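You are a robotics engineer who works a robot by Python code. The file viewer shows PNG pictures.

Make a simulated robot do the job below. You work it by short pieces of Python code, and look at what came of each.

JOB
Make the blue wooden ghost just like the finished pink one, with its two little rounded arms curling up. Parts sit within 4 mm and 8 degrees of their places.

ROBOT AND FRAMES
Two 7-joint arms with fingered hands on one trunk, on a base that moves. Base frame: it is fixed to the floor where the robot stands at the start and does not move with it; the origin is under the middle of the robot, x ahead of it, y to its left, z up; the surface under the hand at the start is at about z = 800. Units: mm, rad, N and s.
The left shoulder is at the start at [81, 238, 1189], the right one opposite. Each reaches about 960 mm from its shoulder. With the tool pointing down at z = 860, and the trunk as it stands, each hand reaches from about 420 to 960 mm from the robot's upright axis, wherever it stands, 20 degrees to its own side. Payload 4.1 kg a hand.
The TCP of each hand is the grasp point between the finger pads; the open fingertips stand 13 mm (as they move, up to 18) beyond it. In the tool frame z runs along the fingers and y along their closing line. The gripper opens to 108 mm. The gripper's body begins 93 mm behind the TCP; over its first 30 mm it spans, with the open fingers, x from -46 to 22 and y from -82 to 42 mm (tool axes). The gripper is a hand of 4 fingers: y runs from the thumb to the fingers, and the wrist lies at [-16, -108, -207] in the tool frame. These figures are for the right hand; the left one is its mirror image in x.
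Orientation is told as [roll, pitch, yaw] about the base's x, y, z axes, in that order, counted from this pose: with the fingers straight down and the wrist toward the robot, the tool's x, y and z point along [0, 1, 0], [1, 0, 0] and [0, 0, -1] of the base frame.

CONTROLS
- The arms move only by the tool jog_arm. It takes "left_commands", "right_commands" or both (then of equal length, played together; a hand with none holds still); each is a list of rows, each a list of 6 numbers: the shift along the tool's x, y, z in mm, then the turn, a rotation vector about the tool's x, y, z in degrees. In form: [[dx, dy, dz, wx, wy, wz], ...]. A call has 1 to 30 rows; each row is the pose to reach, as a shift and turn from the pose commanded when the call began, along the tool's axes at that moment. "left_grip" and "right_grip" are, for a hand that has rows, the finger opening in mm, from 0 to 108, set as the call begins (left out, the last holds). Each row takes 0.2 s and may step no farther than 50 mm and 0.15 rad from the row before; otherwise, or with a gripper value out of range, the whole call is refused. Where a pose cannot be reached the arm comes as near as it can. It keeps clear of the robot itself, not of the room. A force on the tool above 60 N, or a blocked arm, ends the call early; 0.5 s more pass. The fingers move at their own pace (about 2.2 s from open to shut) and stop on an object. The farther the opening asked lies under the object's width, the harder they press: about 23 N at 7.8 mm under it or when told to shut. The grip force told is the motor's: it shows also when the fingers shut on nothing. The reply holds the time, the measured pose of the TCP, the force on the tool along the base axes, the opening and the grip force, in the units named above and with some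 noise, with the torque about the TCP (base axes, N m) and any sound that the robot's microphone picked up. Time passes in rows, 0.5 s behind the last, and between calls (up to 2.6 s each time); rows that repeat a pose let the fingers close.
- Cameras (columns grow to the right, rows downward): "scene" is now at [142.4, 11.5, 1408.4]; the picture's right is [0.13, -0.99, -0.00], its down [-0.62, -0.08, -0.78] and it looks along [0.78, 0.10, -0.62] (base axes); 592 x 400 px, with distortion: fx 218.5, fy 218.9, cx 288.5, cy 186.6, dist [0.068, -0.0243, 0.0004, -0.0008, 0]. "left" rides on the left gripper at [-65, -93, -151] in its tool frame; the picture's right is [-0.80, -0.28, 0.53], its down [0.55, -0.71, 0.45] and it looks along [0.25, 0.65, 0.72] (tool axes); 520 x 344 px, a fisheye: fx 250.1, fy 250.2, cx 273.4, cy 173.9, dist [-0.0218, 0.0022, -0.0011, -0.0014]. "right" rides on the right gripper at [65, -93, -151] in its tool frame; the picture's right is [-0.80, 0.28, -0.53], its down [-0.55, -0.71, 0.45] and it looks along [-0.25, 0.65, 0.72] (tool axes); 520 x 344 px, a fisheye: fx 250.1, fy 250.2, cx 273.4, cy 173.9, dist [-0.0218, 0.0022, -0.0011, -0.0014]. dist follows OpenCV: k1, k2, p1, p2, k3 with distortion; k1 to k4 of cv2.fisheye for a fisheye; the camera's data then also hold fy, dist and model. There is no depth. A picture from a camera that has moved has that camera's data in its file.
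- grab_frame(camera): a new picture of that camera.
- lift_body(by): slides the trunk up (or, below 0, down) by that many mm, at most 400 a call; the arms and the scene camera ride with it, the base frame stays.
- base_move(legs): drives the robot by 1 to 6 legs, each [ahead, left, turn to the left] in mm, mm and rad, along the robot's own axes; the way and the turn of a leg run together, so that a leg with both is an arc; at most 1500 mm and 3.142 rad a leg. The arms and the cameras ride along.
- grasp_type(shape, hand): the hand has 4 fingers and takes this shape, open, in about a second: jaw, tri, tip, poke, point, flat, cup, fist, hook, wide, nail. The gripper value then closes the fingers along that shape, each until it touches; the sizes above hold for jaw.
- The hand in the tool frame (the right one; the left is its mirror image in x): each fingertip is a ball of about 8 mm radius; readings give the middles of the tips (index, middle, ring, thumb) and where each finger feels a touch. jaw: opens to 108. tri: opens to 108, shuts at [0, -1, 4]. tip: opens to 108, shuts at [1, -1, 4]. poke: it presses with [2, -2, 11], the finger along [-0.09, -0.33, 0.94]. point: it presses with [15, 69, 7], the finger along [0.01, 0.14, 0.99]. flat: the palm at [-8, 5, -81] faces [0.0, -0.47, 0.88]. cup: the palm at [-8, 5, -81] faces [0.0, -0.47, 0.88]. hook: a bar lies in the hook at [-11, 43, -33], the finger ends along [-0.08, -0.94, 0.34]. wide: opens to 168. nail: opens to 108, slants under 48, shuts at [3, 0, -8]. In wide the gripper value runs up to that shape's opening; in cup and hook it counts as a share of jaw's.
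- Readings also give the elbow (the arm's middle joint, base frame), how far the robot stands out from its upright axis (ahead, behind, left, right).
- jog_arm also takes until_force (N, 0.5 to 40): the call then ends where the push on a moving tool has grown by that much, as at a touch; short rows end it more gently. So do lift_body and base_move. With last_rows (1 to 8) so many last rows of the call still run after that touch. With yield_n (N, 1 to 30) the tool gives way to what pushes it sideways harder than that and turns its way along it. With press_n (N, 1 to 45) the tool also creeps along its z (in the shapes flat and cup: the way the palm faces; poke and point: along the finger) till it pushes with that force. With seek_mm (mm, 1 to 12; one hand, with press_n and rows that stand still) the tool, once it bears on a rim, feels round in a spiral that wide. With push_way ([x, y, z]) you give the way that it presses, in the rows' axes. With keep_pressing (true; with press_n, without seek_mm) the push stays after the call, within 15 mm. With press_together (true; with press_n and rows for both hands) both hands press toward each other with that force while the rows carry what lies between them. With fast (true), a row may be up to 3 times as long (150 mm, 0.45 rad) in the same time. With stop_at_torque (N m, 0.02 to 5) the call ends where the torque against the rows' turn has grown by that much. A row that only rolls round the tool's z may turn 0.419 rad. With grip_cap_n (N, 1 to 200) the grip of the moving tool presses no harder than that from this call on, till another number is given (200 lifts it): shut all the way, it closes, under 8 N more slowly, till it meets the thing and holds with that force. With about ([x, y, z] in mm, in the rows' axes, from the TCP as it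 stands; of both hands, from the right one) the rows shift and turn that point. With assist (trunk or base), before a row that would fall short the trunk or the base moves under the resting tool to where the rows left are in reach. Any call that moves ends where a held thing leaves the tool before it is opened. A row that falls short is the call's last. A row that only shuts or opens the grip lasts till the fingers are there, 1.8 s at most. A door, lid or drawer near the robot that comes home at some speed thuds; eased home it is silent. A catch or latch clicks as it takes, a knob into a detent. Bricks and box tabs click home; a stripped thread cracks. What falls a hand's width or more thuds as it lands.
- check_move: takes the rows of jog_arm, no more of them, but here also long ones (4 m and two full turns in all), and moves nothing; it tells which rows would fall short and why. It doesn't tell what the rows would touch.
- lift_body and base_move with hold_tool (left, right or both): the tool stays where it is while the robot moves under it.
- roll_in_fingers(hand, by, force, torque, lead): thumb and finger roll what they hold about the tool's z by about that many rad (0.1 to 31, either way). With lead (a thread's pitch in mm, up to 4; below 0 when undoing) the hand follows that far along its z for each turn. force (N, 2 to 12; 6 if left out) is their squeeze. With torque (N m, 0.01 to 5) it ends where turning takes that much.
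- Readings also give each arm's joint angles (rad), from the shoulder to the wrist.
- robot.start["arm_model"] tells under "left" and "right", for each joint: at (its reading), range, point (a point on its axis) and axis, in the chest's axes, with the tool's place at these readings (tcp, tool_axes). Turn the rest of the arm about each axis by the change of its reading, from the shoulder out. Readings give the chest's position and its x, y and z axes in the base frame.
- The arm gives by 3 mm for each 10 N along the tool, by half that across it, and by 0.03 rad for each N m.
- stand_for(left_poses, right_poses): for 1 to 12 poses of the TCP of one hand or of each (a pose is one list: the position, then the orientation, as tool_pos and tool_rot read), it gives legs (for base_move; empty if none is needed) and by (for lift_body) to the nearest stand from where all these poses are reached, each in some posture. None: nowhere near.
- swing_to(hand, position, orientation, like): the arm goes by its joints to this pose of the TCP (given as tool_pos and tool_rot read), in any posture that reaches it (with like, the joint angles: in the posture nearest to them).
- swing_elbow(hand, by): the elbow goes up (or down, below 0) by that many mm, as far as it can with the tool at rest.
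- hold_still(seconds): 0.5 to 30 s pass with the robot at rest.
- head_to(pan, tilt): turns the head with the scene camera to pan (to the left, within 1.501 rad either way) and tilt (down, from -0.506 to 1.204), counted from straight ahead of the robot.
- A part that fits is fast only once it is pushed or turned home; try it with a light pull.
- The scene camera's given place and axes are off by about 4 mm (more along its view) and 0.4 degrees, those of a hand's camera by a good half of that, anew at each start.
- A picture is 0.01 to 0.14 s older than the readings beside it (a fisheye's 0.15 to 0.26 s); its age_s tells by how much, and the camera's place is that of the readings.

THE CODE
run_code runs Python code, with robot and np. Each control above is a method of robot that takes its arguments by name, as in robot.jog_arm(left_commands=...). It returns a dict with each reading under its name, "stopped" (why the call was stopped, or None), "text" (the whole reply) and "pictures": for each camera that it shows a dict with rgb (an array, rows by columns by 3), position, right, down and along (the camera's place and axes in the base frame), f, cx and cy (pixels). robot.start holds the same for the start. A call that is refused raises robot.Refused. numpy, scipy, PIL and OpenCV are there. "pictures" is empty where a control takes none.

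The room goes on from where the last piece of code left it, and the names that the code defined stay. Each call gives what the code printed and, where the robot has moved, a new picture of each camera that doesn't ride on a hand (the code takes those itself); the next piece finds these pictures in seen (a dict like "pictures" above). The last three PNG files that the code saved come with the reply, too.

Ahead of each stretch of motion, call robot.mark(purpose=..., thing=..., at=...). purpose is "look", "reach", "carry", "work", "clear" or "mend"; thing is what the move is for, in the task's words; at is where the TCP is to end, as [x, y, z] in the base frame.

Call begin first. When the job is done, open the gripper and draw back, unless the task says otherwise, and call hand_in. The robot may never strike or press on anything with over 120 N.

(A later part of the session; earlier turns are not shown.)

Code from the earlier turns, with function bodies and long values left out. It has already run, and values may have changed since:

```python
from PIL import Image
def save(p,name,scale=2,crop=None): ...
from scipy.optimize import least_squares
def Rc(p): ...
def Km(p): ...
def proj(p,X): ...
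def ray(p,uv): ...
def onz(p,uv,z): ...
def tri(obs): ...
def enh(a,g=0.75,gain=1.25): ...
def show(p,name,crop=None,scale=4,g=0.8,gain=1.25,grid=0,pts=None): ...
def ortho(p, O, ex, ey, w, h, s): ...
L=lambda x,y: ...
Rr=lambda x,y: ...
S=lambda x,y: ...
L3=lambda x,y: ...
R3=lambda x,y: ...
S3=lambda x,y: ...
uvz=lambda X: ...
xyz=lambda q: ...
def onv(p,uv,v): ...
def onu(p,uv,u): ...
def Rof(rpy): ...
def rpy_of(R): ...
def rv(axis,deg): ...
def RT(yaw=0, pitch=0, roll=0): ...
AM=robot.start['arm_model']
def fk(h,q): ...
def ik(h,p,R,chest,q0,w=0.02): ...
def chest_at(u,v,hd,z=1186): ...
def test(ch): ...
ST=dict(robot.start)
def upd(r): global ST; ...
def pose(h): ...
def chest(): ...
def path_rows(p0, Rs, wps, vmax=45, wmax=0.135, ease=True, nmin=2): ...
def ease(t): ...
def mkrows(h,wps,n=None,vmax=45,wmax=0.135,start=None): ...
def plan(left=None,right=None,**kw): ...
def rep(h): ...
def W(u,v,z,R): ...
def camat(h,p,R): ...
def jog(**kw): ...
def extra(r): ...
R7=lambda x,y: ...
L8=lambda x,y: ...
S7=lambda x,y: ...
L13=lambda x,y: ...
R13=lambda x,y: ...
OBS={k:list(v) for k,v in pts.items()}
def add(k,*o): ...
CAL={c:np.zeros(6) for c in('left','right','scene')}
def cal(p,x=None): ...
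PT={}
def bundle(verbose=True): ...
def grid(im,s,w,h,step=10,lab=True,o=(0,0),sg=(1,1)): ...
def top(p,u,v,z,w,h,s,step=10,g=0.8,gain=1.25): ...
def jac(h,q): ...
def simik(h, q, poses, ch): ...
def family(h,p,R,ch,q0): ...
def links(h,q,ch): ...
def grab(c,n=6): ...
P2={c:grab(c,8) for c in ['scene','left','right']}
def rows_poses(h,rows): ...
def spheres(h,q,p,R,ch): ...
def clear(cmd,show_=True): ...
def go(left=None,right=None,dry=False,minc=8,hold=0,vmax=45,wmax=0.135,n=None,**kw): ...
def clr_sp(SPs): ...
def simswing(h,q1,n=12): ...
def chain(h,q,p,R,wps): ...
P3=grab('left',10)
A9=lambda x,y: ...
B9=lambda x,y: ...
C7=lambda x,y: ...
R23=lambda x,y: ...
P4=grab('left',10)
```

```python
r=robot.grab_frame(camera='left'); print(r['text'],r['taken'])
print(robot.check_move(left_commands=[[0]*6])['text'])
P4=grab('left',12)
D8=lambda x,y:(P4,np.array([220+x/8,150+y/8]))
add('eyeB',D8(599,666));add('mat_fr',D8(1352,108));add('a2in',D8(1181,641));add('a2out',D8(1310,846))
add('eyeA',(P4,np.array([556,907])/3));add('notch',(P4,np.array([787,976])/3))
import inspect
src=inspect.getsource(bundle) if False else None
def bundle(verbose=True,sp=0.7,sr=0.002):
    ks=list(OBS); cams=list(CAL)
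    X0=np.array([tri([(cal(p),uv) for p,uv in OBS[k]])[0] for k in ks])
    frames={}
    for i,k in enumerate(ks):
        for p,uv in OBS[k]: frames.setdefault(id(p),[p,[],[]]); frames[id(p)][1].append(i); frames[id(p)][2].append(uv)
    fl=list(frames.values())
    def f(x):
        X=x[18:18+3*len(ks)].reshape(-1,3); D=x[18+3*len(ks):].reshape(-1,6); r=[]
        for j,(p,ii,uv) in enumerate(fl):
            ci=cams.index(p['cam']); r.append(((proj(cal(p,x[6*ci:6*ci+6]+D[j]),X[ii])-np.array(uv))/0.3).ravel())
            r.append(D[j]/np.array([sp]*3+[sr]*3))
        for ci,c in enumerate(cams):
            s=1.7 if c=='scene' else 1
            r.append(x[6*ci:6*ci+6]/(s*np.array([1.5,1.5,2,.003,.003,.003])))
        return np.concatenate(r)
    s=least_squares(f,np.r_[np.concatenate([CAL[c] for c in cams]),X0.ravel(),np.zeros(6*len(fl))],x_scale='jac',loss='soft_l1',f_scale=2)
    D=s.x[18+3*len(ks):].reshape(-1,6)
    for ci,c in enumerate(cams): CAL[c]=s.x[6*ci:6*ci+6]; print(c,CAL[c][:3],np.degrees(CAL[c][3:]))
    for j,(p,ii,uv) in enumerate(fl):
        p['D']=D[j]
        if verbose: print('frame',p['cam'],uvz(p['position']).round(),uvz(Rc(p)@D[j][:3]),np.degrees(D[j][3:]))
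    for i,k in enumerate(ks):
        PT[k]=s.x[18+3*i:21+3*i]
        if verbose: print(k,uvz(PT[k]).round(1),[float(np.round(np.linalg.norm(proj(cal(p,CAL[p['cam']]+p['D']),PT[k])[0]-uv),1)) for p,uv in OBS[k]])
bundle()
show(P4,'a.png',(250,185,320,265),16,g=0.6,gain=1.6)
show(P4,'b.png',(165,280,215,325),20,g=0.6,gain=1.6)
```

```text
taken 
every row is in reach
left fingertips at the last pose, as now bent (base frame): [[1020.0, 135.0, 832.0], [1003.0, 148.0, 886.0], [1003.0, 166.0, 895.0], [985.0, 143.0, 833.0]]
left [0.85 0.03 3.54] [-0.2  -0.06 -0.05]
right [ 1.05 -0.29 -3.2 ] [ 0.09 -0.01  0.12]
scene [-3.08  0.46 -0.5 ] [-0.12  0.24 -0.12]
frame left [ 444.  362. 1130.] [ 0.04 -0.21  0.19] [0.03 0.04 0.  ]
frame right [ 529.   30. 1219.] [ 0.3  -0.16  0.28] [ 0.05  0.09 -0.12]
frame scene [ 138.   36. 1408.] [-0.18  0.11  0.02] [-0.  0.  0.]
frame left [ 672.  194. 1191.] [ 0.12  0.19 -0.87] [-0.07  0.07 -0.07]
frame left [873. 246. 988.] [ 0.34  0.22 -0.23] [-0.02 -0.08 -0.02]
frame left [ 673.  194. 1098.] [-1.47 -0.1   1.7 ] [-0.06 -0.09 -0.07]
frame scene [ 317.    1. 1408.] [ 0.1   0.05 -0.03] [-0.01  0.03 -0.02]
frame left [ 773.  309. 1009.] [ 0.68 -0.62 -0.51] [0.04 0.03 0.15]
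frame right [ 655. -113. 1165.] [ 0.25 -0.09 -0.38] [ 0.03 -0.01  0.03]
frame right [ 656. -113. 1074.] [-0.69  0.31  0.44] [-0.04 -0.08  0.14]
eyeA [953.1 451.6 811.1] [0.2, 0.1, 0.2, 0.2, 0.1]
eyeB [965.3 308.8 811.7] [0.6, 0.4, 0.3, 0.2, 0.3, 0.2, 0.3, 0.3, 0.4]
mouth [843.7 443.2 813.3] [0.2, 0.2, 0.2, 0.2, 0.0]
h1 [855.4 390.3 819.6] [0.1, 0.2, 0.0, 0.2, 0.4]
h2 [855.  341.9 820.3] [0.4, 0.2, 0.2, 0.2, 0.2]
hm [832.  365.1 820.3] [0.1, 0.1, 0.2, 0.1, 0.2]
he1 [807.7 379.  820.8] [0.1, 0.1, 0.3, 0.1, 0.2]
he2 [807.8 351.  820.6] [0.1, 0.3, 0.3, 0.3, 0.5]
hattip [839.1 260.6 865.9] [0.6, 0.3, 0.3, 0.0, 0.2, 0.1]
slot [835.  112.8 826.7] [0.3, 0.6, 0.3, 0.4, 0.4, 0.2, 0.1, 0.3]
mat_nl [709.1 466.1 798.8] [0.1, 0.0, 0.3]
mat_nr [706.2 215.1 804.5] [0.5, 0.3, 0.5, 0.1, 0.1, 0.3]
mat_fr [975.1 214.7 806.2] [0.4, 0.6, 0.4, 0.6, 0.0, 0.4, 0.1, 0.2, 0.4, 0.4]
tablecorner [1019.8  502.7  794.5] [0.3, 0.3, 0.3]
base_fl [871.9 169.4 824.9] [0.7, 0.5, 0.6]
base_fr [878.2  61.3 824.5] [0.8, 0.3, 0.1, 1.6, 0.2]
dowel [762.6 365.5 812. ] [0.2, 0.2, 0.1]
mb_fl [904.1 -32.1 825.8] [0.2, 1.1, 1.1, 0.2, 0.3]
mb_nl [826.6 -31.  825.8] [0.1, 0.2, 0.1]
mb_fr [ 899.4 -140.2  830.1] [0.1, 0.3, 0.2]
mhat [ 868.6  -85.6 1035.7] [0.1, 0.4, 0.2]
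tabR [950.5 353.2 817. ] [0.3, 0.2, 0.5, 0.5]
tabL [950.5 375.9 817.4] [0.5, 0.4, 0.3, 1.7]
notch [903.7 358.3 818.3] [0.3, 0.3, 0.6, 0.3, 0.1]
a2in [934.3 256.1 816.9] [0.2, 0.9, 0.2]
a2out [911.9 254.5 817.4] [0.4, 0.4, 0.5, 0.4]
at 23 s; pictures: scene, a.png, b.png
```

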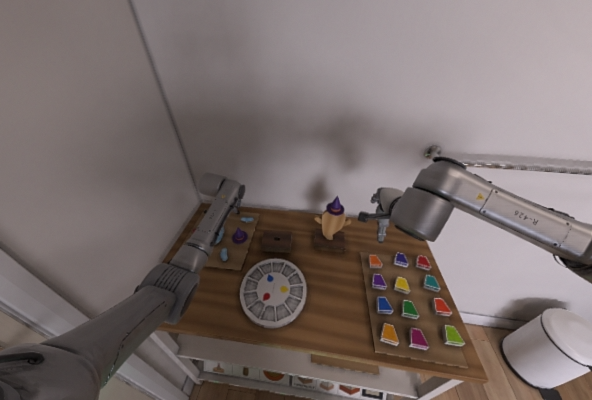

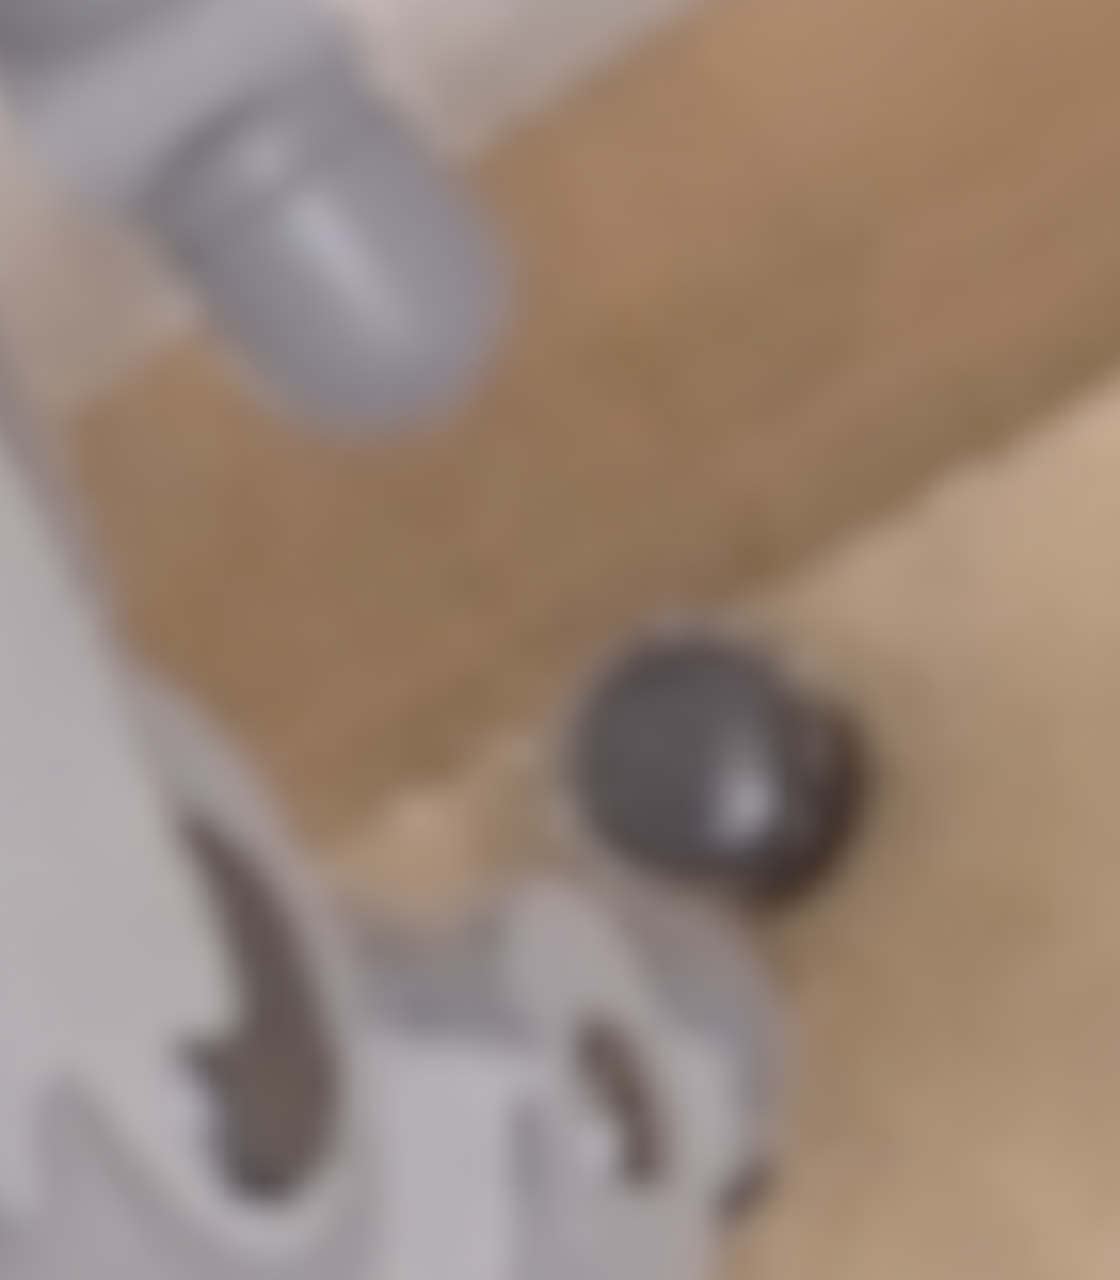

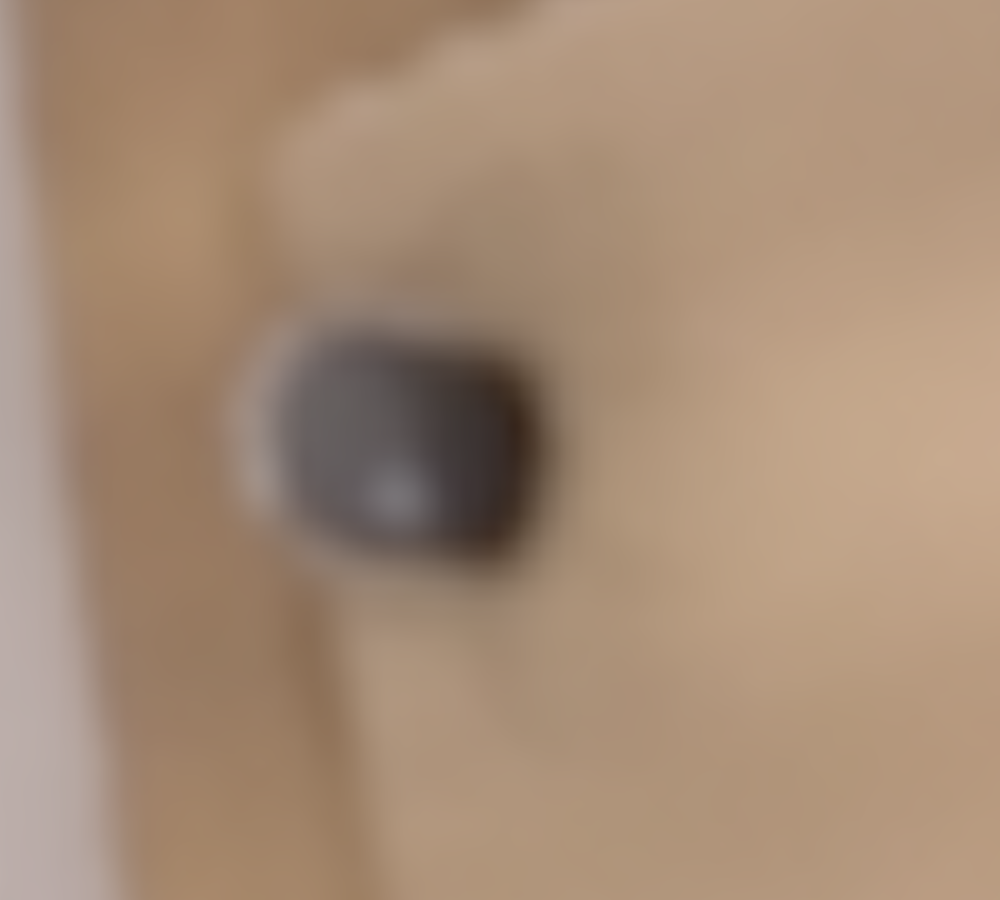

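```python
def tool_of(p,X): return (np.array(X)-p['tcp'])@p['R']
def base_of(p,l): return p['tcp']+np.array(l,float)@p['R'].T
def tipres(p,l,uv):
    q=cal(p); X=base_of(p,l); r=ray(q,uv)[0]; d=(X-q['position'])@r; Y=q['position']+r*d
    print('pred px',proj(q,X)[0],'seen',np.array(uv),'seen-read in tool',tool_of(p,Y)-np.array(l))
tipres(P4,[-1.1,14.5,3.5],[272.6,203.6])
tipres(P3,[-0.9,61.4,2.9],[258.5,166.0])
show(P3,'a.png',(235,140,285,190),16,g=0.7,gain=1.5,pts=proj(cal(P3),base_of(P3,[-0.9,61.4,2.9])))
for z in(809,810,811,812): print(z,uvz(onz(cal(P4),[250+718/16,185+768/16],z)),tool_of(P4,onz(cal(P4),[250+718/16,185+768/16],z)))
print(uvz(P4['tcp']))
```

```text
pred px [273.25 209.48] seen [272.6 203.6] seen-read in tool [-1.96  3.73 -1.91]
pred px [257.91 167.53] seen [258.5 166. ] seen-read in tool [-1.17  0.81 -0.34]
809 [[966.52 308.99 809.  ]] [[-1.87 -0.24 27.99]]
810 [[966.   308.63 810.  ]] [[-2.23 -0.75 26.99]]
811 [[965.48 308.28 811.  ]] [[-2.59 -1.27 25.99]]
812 [[964.96 307.92 812.  ]] [[-2.95 -1.78 24.99]]
[966.72 310.83 836.99]
at 23 s; pictures: a.png
```

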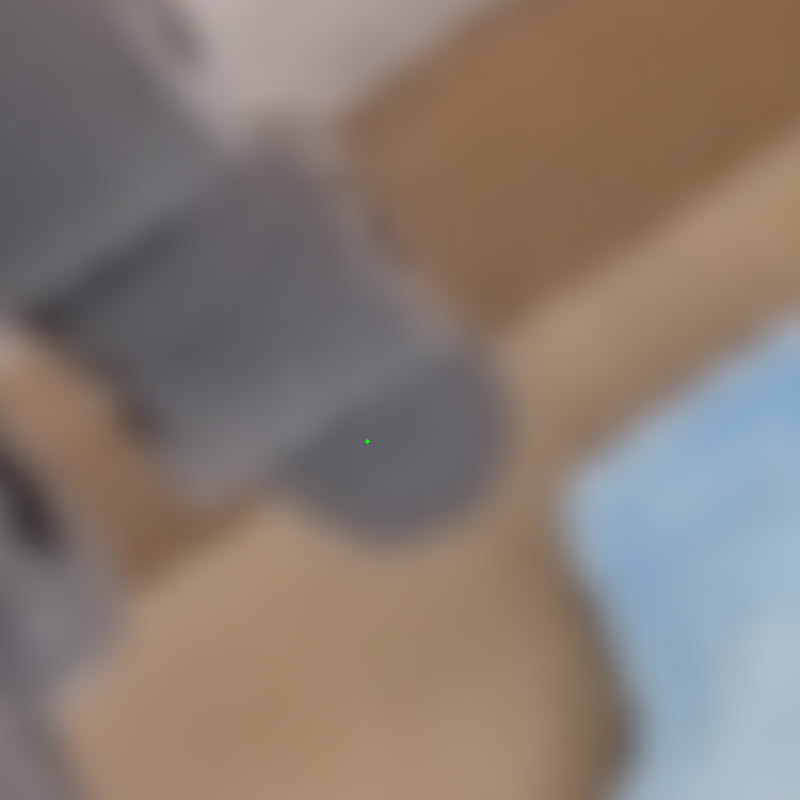

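```python
rows=[[-0.9,0.3,z,0,0,0] for z in(6,12,16,18,19.5,21,22.5,24,25.5)]
r=jog(left_commands=rows,until_force=2.5); print(r['text'][:900]); rep('left'); extra(r)
P5=grab('left',10); print(uvz(P5['tcp']))
show(P5,'a.png',(240,180,320,265),14,g=0.6,gain=1.6,pts=proj(cal(P5),base_of(P5,np.array(ST['left_fingertips'])[[0,3]])))
```

```text
STOPPED stopped in row 5 (left hand): the force on the tool changed by as much as was asked; the commanded pose now lies on the row's line, as far along as the tool got
t: 24.4
left_tool_pos: [1005.8, 137.1, 820.8]
left_tool_rot: [0.0, 0.0, -0.174]
left_wrist_force: [0.1, 0.2, 0.8]
left_moment: [0.01, 0.04, -0.01]
left_gripper_width: 25.2
left_grasp_force: 0.1
left_shape: tip
left_fingertips: [[-0.6, 19.4, 3.6], [8.3, -3.9, -50.3], [27.6, -6.6, -58.9], [1.3, -20.7, 3.3]]
left_touch: [-, -, -, [-3.3, -23.8, 12.9]]
left_joint angles: [0.665, 0.257, -0.063, 1.082, 0.222, -1.073, 0.141]
left_elbow: [561.4, 199.5, 1005.7]
right_tool_pos: [732.1, -322.3, 1040.5]
right_tool_rot: [0.002, -0.251, -0.273]
right_wrist_force: [-0.6, 0.3, -0.5]
right_moment: [0.01, -0.02, -0.02]
right_gripper_width: 107.8
right_grasp_force: 0.1
right_shape: jaw
right_fingertips: [[8.7, 60.9, 3.4], [-10.8, 61.8, 3.8], [-27.9, 62.0, 0.5], [-7.4, -60.9, 2.3]]
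right_joint angles: [0.911, 0.979, -0.773, 2.171, -2.602, 1.564, -1.906]
right_elbow: [427.5, -592.3, 1185.3]
left joints allow 
left uvz [966.7 309.7 820.8] roll,pitch,yaw [ 0. -0.  0.] F [0.1 0.2 0.8] w 25.2 gf 0.1 elbow [ 518.  294. 1006.] q [ 0.67  0.26 -0.06  1.08  0.22 -1.07  0.14]

[967.15 309.96 821.49]
at 24 s; pictures: scene, a.png
```

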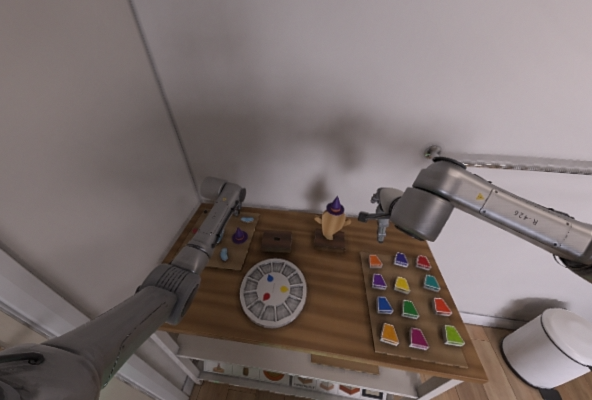

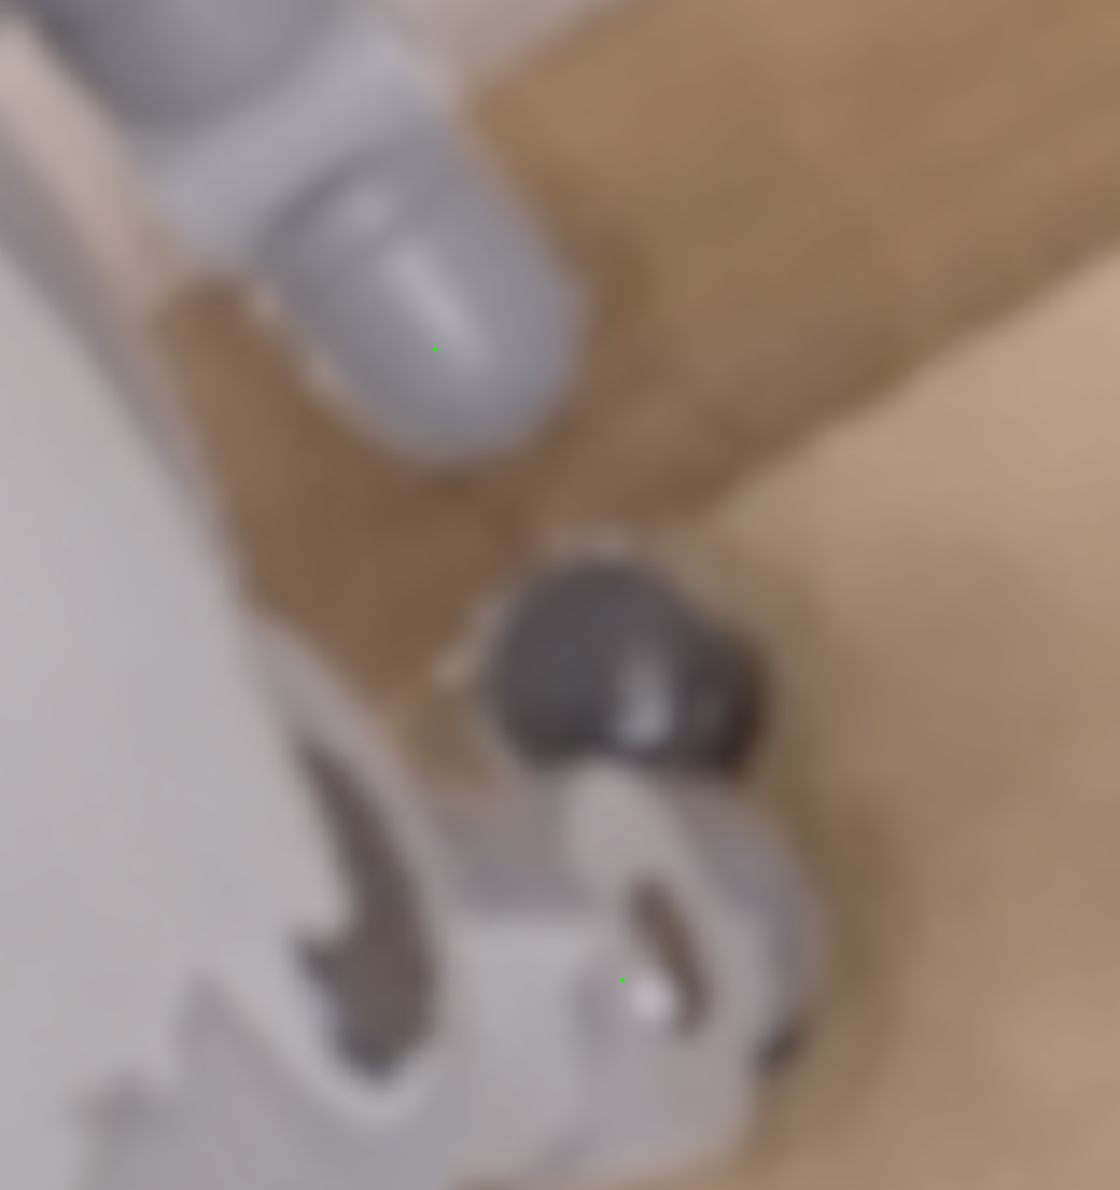

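```python
def rd(h):
    rep(h); print('  tips',ST[h+'_fingertips'][0],ST[h+'_fingertips'][3],'touch',ST.get(h+'_touch'),'M',ST[h+'_moment'])
def upd(r):
    for h in('left','right'): ST.pop(h+'_touch',None)
    for k,v in r.items():
        if k!='pictures': ST[k]=v
    return r
r=jog(left_commands=[[-1.1,-1.0,-0.2,0,0,0]]*5,left_grip=0,grip_cap_n=9); rd('left'); extra(r); print([k for k in r if 'allow' in k], r['t'])
P6=grab('left',10); print(uvz(P6['tcp']))
show(P6,'a.png',(240,180,320,265),14,g=0.6,gain=1.6,pts=proj(cal(P6),base_of(P6,np.array(ST['left_fingertips'])[[0,3]])))
```

```text
left uvz [966.4 308.9 820.4] roll,pitch,yaw [0.  0.1 0. ] F [ 0.5 -0.4  1.1] w 10.9 gf 3.6 elbow [ 518.  297. 1005.] q [ 0.66  0.26 -0.06  1.09  0.22 -1.08  0.14]
  tips [-1.0, 13.0, 4.2] [-1.7, -11.8, 2.9] touch [[-0.1, 8.5, 3.9], None, None, [1.2, -5.6, 4.4]] M [0.01, 0.01, -0.02]

["left joints allow a turn about the tool's z of"] 25.9
[966.16 309.31 821.87]
at 26 s; pictures: scene, a.png
```

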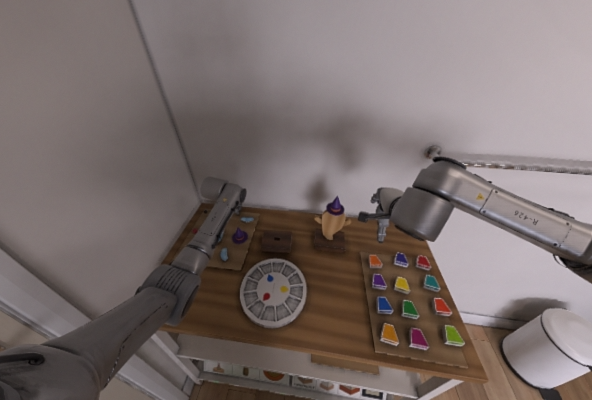

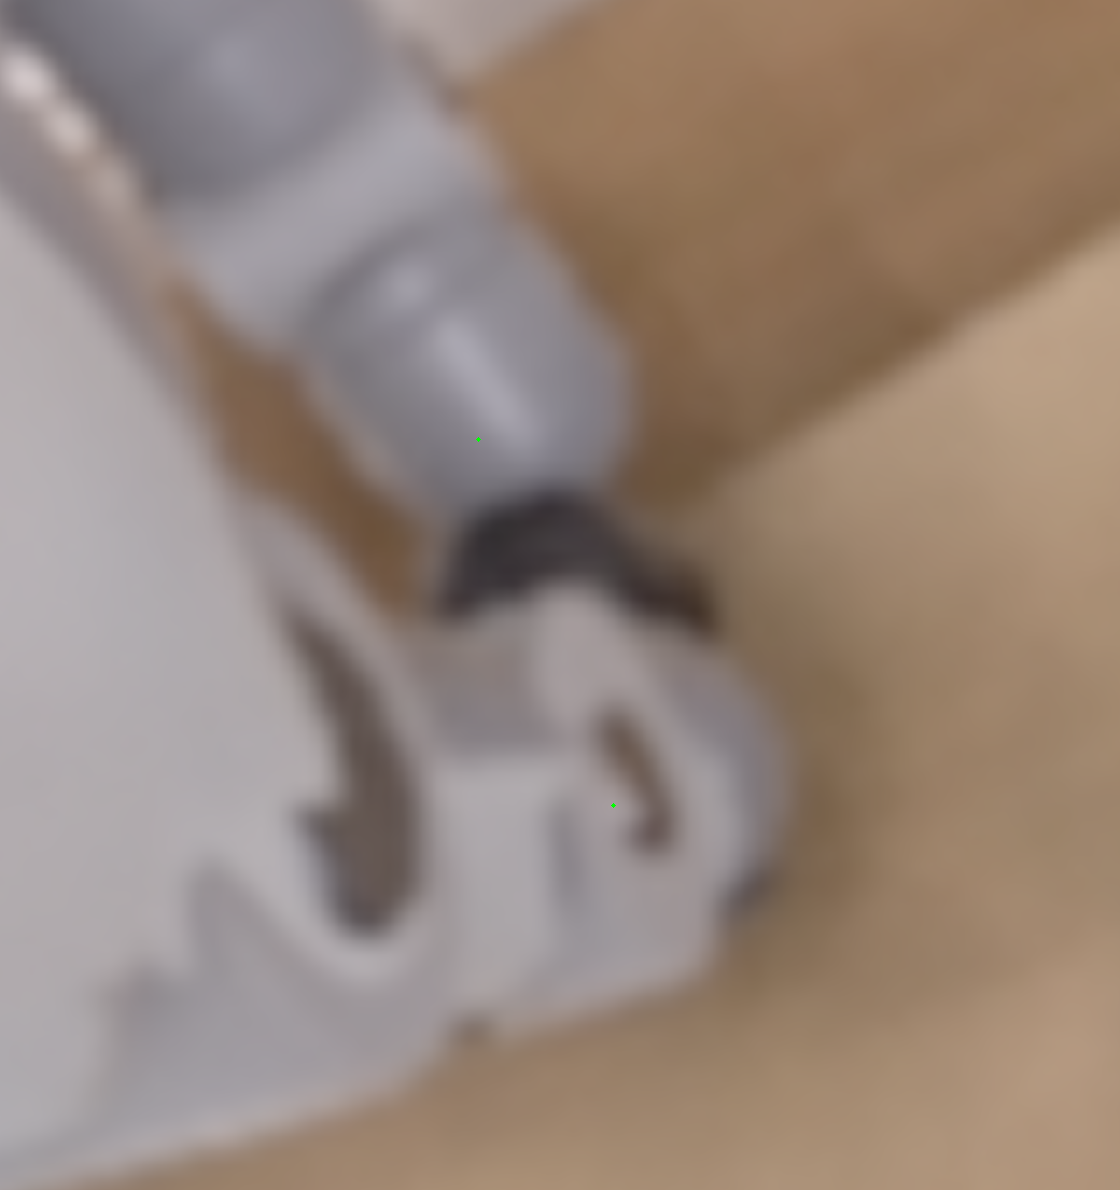

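```python
tg=xyz([[808,351,825],[808,379,825],[832,365,825],[855,390,825],[855,342,825]])
ch=chest()
for tp,R in [([860,165,862],RT(45,35)),([850,160,862],RT(50,30)),([835,165,862],RT(55,35)),([800,170,862],RT(60,35))]:
    q=camat('right',xyz(tp),R); print(uvz(q['position']).round(),(proj(q,tg)*3).round().tolist())
    chain('right',np.array(ST['right_joint angles']),*pose('right'),[('obs',[W(700,-60,990,RT(20,20)),W(740,90,900,RT(40,30)),W(*tp,R)])])
```

```text
[699.  96. 932.] [[378.0, 372.0], [366.0, 339.0], [421.0, 371.0], [450.0, 359.0], [481.0, 415.0]]
obs err 70.5 [ 0.76  0.2  -0.83  1.16 -2.59  0.28 -3.  ] [ 535. -265. 1014.] {'model': (39, 'cyl')}
[700.  82. 946.] [[444.0, 358.0], [435.0, 326.0], [487.0, 358.0], [517.0, 346.0], [543.0, 400.0]]
obs err 106.4 [ 0.89  0.28 -1.03  1.14 -2.36  0.28 -3.  ] [ 569. -282. 1056.] {'model': (26, 'cyl')}
[688.  69. 932.] [[493.0, 408.0], [483.0, 379.0], [532.0, 412.0], [559.0, 404.0], [586.0, 454.0]]
obs err 89.9 [ 0.96  0.33 -1.22  1.13 -2.25  0.06 -2.97] [ 583. -293. 1079.] {'model': (30, 'cyl')}
[662.  62. 932.] [[591.0, 454.0], [579.0, 426.0], [625.0, 458.0], [648.0, 451.0], [677.0, 499.0]]
obs err 153.0 [ 0.99  0.37 -1.32  1.21 -2.21  0.02 -2.97] [ 588. -303. 1090.] {}
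at 26 s; pictures: none, as the robot has not moved
```

```python
rng=np.random.default_rng(0)
def sols(h,p,R,n=14,ch=None):
    ch=ch or chest(); rg=np.array(AM[h]['range']); out=[]
    for i in range(n):
        q0=np.r_[0.6,0.4,0,1.5,0,0,0]+rng.normal(size=7)*np.array([.3,.3,.4,.3,1.5,1.2,1.5])
        q,e,a=ik(h,p,R,ch,np.clip(q0,rg[:,0]+.1,rg[:,1]-.1),w=0.01)
        if e<1 and a<1: out.append(q)
    return out
for nme,w in [('obs',W(850,160,862,RT(50,30))),('slot',W(835,112,965,RT(0,0,20))),('slot-',W(835,112,965,RT(0,0,-20)))]:
    print(nme)
    for q in sols('right',*w,n=10): print(q,links('right',q,chest())[0].round(),links('right',q,chest())[1].round())
```

```text
obs
[ 0.95  0.31 -1.44  1.21 -0.4  -0.27  1.58] [ 576. -286. 1066.] [736.  -1. 987.]
[ 0.46 -0.22 -0.41  1.36  0.4  -0.72 -0.41] [ 426. -139.  953.] [736.  -1. 987.]
[ 0.56  0.   -0.72  1.36  0.36 -0.57  0.02] [ 467. -208.  961.] [736.  -1. 987.]
[ 0.44 -0.37 -0.2   1.36  0.38 -0.81 -0.64] [408. -91. 964.] [736.  -1. 987.]
[ 0.68  0.16 -1.    1.33  0.21 -0.43  0.48] [ 508. -253.  989.] [736.  -1. 987.]
[ 0.7   0.17 -1.03  1.33  0.18 -0.41  0.56] [ 514. -258.  994.] [736.  -1. 987.]
[ 0.59  0.05 -0.81  1.36  0.33 -0.52  0.15] [ 479. -224.  968.] [736.  -1. 987.]
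[ 1.08  0.33 -1.62  1.16 -0.71 -0.27  2.09] [ 601. -283. 1107.] [736.  -1. 987.]
[ 1.45  0.27 -1.88  1.36  2.83  0.5  -1.01] [ 644. -222. 1229.] [736.  -1. 987.]
slot
[ 0.66 -0.17 -0.52  1.55 -0.01 -1.46  0.9 ] [ 484. -142.  989.] [ 727.   26. 1154.]
[ 0.61 -0.37 -0.3   1.51 -0.2  -1.43  0.67] [450. -79. 994.] [ 727.   26. 1154.]
[ 1.07  0.34 -0.91  1.45 -2.54  1.23 -1.87] [ 610. -286. 1126.] [ 727.   26. 1154.]
[ 0.63 -0.27 -0.41  1.53 -0.1  -1.45  0.78] [ 467. -111.  989.] [ 727.   26. 1154.]
[ 0.61 -0.37 -0.3   1.51 -0.2  -1.43  0.67] [450. -79. 994.] [ 727.   26. 1154.]
[ 1.13  0.37 -0.99  1.44 -2.49  1.19 -1.81] [ 619. -290. 1147.] [ 727.   26. 1154.]
[ 0.61 -0.37 -0.3   1.51 -0.2  -1.43  0.67] [450. -79. 994.] [ 727.   26. 1154.]
[ 0.89  0.21 -0.96  1.64  0.34 -1.36  1.41] [ 568. -257. 1052.] [ 727.   26. 1154.]
slot-
[ 0.88 -0.37 -0.55  1.07 -0.43 -1.68  0.69] [ 502.  -55. 1054.] [ 727.  168. 1165.]
[ 0.88 -0.37 -0.55  1.07 -0.43 -1.68  0.69] [ 502.  -55. 1054.] [ 727.  168. 1165.]
[ 0.88 -0.37 -0.55  1.07 -0.43 -1.68  0.69] [ 502.  -55. 1054.] [ 727.  168. 1165.]
[ 0.88 -0.37 -0.55  1.07 -0.43 -1.68  0.69] [ 502.  -55. 1054.] [ 727.  168. 1165.]
[ 0.88 -0.37 -0.55  1.07 -0.43 -1.68  0.69] [ 502.  -55. 1054.] [ 727.  168. 1165.]
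[ 1.65  0.08 -1.59  1.   -2.11  1.4  -1.89] [ 632. -126. 1291.] [ 727.  168. 1165.]
[ 1.14 -0.04 -1.13  1.24  0.3  -1.78  1.15] [ 590. -139. 1114.] [ 727.  168. 1165.]
[ 0.88 -0.37 -0.55  1.07 -0.43 -1.68  0.69] [ 502.  -55. 1054.] [ 727.  168. 1165.]
[ 0.88 -0.37 -0.55  1.07 -0.43 -1.68  0.69] [ 502.  -55. 1054.] [ 727.  168. 1165.]
at 26 s; pictures: none, as the robot has not moved
```

```python
def track(h,q,p,R,w,ch):
    S_,f=path_rows(p,R,w); PP=[f(t) for t in np.linspace(0,1,int(S_*1.2)+3)]
    o=simik(h,q,PP,ch); return o,PP
res=[]
import itertools
pR,RR=pose('right'); qR=np.array(ST['right_joint angles'])
for yaw,pit,rol in itertools.product((15,25,35,45),(15,30,45),(-30,-15,0,15)):
    R=RT(yaw,pit,rol)
    off=uvz(R@np.array([65,-93,-151.]))
    for camu,camv in((720,120),):
        tp=np.array([camu-off[0],camv-off[1],868]); q=camat('right',xyz(tp),R)
        d=uvz(tg[0]-q['position']); px=proj(q,tg)*3
        o,PP=track('right',qR,pR,RR,[W(720,-40,990,RT(yaw/3,20,rol/3)),W(*tp,R)],ch)
        print(yaw,pit,rol,tp.round(),'el',round(np.degrees(np.arctan2(-d[2],np.hypot(d[0],d[1])))),'px',px[1].round(),'err',round(max(x[1] for x in o)),o[-1][0])
```

```text
15 15 -30 [865.  23. 868.] el 25 px [ 154. -262.] err 0 [ 1.28  0.24 -1.49  1.31 -2.86  1.43 -1.93]
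15 15 -15 [865.  53. 868.] el 30 px [ 72. -15.] err 0 [ 1.24  0.3  -1.41  1.36 -2.83  1.23 -1.87]
15 15 0 [861.  91. 868.] el 34 px [102. 216.] err 0 [ 1.23  0.34 -1.39  1.35 -2.76  1.   -1.77]
15 15 15 [854. 131. 868.] el 35 px [196. 405.] err 0 [ 1.3   0.34 -1.52  1.31 -2.72  0.72 -1.51]
15 30 -30 [879.  26. 868.] el 18 px [  98. -238.] err 0 [ 1.45  0.13 -1.88  1.28 -2.86  1.44 -1.45]
15 30 -15 [886.  59. 868.] el 24 px [ 2. 10.] err 0 [ 1.51  0.16 -1.93  1.32 -2.86  1.22 -1.23]
15 30 0 [888.  98. 868.] el 27 px [ 26. 250.] err 0 [ 1.66  0.07 -2.17  1.3  -2.86  0.97 -0.78]
15 30 15 [882. 139. 868.] el 29 px [121. 447.] err 7 [ 1.82 -0.21 -2.57  1.23 -2.86  0.82 -0.1 ]
15 45 -30 [885.  28. 868.] el 11 px [  72. -227.] err 0 [ 1.5  -0.04 -2.17  1.18 -2.86  1.55 -1.08]
15 45 -15 [898.  62. 868.] el 15 px [-35.   8.] err 0 [ 1.59 -0.07 -2.3   1.21 -2.86  1.35 -0.79]
15 45 0 [903. 102. 868.] el 19 px [-24. 245.] err 0 [ 1.68 -0.2  -2.56  1.18 -2.85  1.17 -0.36]
15 45 15 [901. 144. 868.] el 20 px [ 63. 446.] err 17 [ 1.72 -0.26 -2.57  1.13 -2.86  1.07 -0.19]
25 15 -30 [880.  49. 868.] el 25 px [ 235. -234.] err 0 [ 1.31  0.24 -1.53  1.28 -2.86  1.25 -1.99]
25 15 -15 [875.  80. 868.] el 30 px [174.   2.] err 0 [ 1.25  0.3  -1.42  1.31 -2.8   1.05 -1.98]
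25 15 0 [864. 116. 868.] el 34 px [209. 217.] err 0 [ 1.25  0.32 -1.42  1.28 -2.68  0.81 -1.91]
25 15 15 [850. 154. 868.] el 35 px [302. 391.] err 0 [ 1.36  0.31 -1.61  1.22 -2.6   0.5  -1.62]
25 30 -30 [893.  55. 868.] el 18 px [ 153. -200.] err 0 [ 1.53  0.09 -2.    1.25 -2.86  1.27 -1.38]
25 30 -15 [895.  89. 868.] el 24 px [94. 45.] err 0 [ 1.62  0.08 -2.11  1.27 -2.86  1.03 -1.08]
25 30 0 [889. 127. 868.] el 27 px [132. 269.] err 2 [ 1.82 -0.19 -2.57  1.24 -2.86  0.8  -0.33]
25 30 15 [877. 167. 868.] el 29 px [232. 452.] err 95 [ 1.9  -0.26 -2.57  1.25 -2.86  0.76 -0.08]
25 45 -30 [898.  58. 868.] el 11 px [  96. -174.] err 0 [ 1.57 -0.1  -2.32  1.16 -2.86  1.41 -0.96]
25 45 -15 [905.  94. 868.] el 15 px [38. 66.] err 0 [ 1.66 -0.18 -2.51  1.17 -2.86  1.21 -0.59]
25 45 0 [904. 134. 868.] el 19 px [ 76. 290.] err 13 [ 1.72 -0.25 -2.57  1.14 -2.86  1.06 -0.37]
25 45 15 [894. 175. 868.] el 20 px [175. 476.] err 30 [ 1.77 -0.31 -2.57  1.11 -2.86  0.98 -0.2 ]
35 15 -30 [890.  78. 868.] el 25 px [ 319. -179.] err 0 [ 1.36  0.23 -1.59  1.25 -2.84  1.07 -2.02]
35 15 -15 [879. 107. 868.] el 30 px [276.  38.] err 0 [ 1.27  0.29 -1.43  1.25 -2.75  0.87 -2.12]
35 15 0 [863. 141. 868.] el 34 px [316. 234.] err 0 [ 1.27  0.3  -1.44  1.19 -2.55  0.62 -2.11]
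35 15 15 [842. 176. 868.] el 35 px [410. 390.] err 0 [ 1.29  0.29 -1.54  1.08 -2.22  0.32 -2.2 ]
35 30 -30 [902.  86. 868.] el 18 px [ 222. -133.] err 0 [ 1.62  0.01 -2.18  1.22 -2.86  1.09 -1.23]
35 30 -15 [897. 120. 868.] el 24 px [189.  96.] err 0 [ 1.78 -0.14 -2.48  1.22 -2.86  0.85 -0.67]
35 30 0 [885. 156. 868.] el 27 px [239. 301.] err 100 [ 1.9  -0.25 -2.57  1.25 -2.86  0.74 -0.31]
35 30 15 [866. 193. 868.] el 29 px [344. 466.] err 352 [ 1.87 -0.28 -2.57  1.23 -2.86  0.81 -0.21]
35 45 -30 [906.  90. 868.] el 11 px [145. -93.] err 0 [ 1.63 -0.2  -2.51  1.13 -2.86  1.27 -0.79]
35 45 -15 [907. 127. 868.] el 15 px [123. 136.] err 10 [ 1.71 -0.25 -2.57  1.13 -2.86  1.1  -0.55]
35 45 0 [899. 166. 868.] el 19 px [180. 343.] err 25 [ 1.77 -0.3  -2.57  1.11 -2.86  0.97 -0.38]
35 45 15 [882. 204. 868.] el 20 px [290. 512.] err 71 [ 1.81 -0.36 -2.57  1.09 -2.86  0.9  -0.21]
45 15 -30 [895. 108. 868.] el 25 px [ 400. -106.] err 0 [ 1.41  0.21 -1.67  1.2  -2.82  0.87 -2.04]
45 15 -15 [879. 135. 868.] el 30 px [374.  89.] err 0 [ 1.29  0.27 -1.45  1.17 -2.65  0.68 -2.27]
45 15 0 [857. 165. 868.] el 34 px [421. 264.] err 0 [ 1.26  0.27 -1.43  1.07 -2.29  0.45 -2.5 ]
45 15 15 [830. 197. 868.] el 35 px [518. 402.] err 25 [ 1.18  0.25 -1.43  0.97 -1.67  0.29 -3.  ]
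45 30 -30 [905. 119. 868.] el 18 px [295. -51.] err 0 [ 1.74 -0.16 -2.47  1.17 -2.86  0.93 -0.92]
45 30 -15 [895. 151. 868.] el 24 px [284. 159.] err 97 [ 1.88 -0.24 -2.57  1.23 -2.86  0.77 -0.54]
45 30 0 [876. 184. 868.] el 27 px [345. 344.] err 127 [ 1.87 -0.4  -2.57  1.11 -2.86  0.74 -0.4 ]
45 30 15 [851. 218. 868.] el 29 px [456. 491.] err 0 [ 1.25  0.2  -1.56  0.91 -2.3  -0.05 -2.29]
45 45 -30 [909. 122. 868.] el 11 px [207.   1.] err 10 [ 1.68 -0.27 -2.57  1.1  -2.86  1.16 -0.73]
45 45 -15 [903. 159. 868.] el 15 px [213. 214.] err 23 [ 1.75 -0.3  -2.57  1.1  -2.86  1.   -0.57]
45 45 0 [888. 196. 868.] el 19 px [285. 401.] err 37 [ 1.81 -0.35 -2.57  1.08 -2.86  0.88 -0.4 ]
45 45 15 [865. 231. 868.] el 20 px [405. 552.] err 85 [ 1.12  0.13 -1.49  0.72 -2.19 -0.37 -2.6 ]
at 26 s; pictures: none, as the robot has not moved
```

```python
robot.mark(purpose='carry',thing='first black eye',at=xyz([808,351,833]).tolist())
pL,RL=pose('left'); u_,v_,z_=uvz(pL)
wl=[W(u_,v_,z_+16,RT(0)),W(u_-25,v_+8,862,RT(0)),W(830,347,862,RT(0)),W(807.5,352,848,RT(0))]
wr=[W(725,-110,1010,RT(5,16)),W(740,40,940,RT(20,18)),W(820,130,885,RT(32,18)),W(882,145,866,RT(35,18))]
go(left=wl,right=wr,right_grip=40,minc=5)
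rd('left')
P7={c:grab(c,10) for c in('left','right')}
show(P7['left'],'l.png',(200,150,400,344),7); show(P7['right'],'r.png',None,3)
```

```text
left 13 rows {'lwall': (66, 'cyl', 12), 'bwall': (18, 'fing', 1), 'table': (62, 'fing', 0), 'lever': (81, 'elbow', 10), 'model': (238, 'cam', 1)} maxerr 0.0 0.0 q [ 0.28  0.29  0.02  1.77  0.24 -1.38  0.11] elbow [385. 331. 932.]
right 13 rows {'lwall': (344, 'fing', 12), 'bwall': (112, 'fing', 12), 'table': (105, 'hand', 12), 'lever': (419, 'cam', 8), 'model': (34, 'cyl', 12)} maxerr 0.0 0.0 q [ 1.24  0.28 -1.4   1.12 -2.61  0.56 -2.13] elbow [ 629. -243. 1166.]
arms (np.float64(110.95949067715162), 'cam', 'cam', 11)
STOPPED stopped in row 13 (left hand): the held thing left the tool; the commanded pose is now the measured one
left uvz [822.8 347.6 859.9] roll,pitch,yaw [0.  0.2 0. ] F [-0.6 -0.8  0.7] w 0.0 gf 2.9 elbow [398. 331. 940.] q [ 0.31  0.29  0.02  1.75  0.24 -1.4   0.12]
  tips [[-0.9, 8.7, 5.3], [10.7, -3.9, -51.5], [26.3, -7.2, -60.0], [-0.8, -7.2, 4.2]]
right uvz [833.8 135.7 876.6] roll,pitch,yaw [-0.9 17.5 33.7] F [ 0.4 -0.6  0.1] w 39.3 gf 0.0 elbow [ 623. -271. 1162.] q [ 1.2   0.35 -1.36  1.4  -2.75  0.78 -2.  ]
  tips [[7.6, 27.9, 5.0], [-9.6, 27.4, 3.3], [-26.8, 28.7, 0.4], [-2.1, -27.3, 3.0]]

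Traceback (most recent call last):
  File "code28", line 6, in <module>
    go(left=wl,right=wr,right_grip=40,minc=5)
    ~~^^^^^^^^^^^^^^^^^^^^^^^^^^^^^^^^^^^^^^^
  File "code15", line 44, in go
    if r['stopped'] and not(kw.get('until_force') or kw.get('press_n')): raise RuntimeError(r['stopped'])
                                                                         ^^^^^^^^^^^^^^^^^^^^^^^^^^^^^^^^
RuntimeError: stopped in row 13 (left hand): the held thing left the tool; the commanded pose is now the measured one
at 29 s; pictures: scene
```

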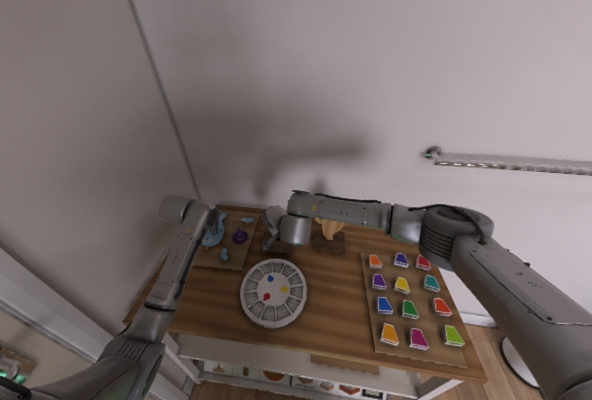

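```python
print(ST['text'][-400:])
P7={c:grab(c,10) for c in('left','right')}
show(P7['left'],'l.png',None,3); show(P7['right'],'r.png',None,3)
```

```text
l left (down, up): [-785.0, 155.0]
robot x, y, heading: [170.8, -39.2, -0.176]
stands out: [722.0, 289.0, 413.0, 330.0]
chest position: [175.0, -40.2, 1277.1]
chest axes: [[0.9848, -0.1736, -0.0038], [0.1736, 0.9848, 0.0001], [0.0037, -0.0007, 1.0]]
head pan, tilt: [0.129, 0.667]
stops so far: 1
stopped in row 13 (left hand): the held thing left the tool; the commanded pose is now the measured one
at 29 s; pictures: l.png, r.png
```

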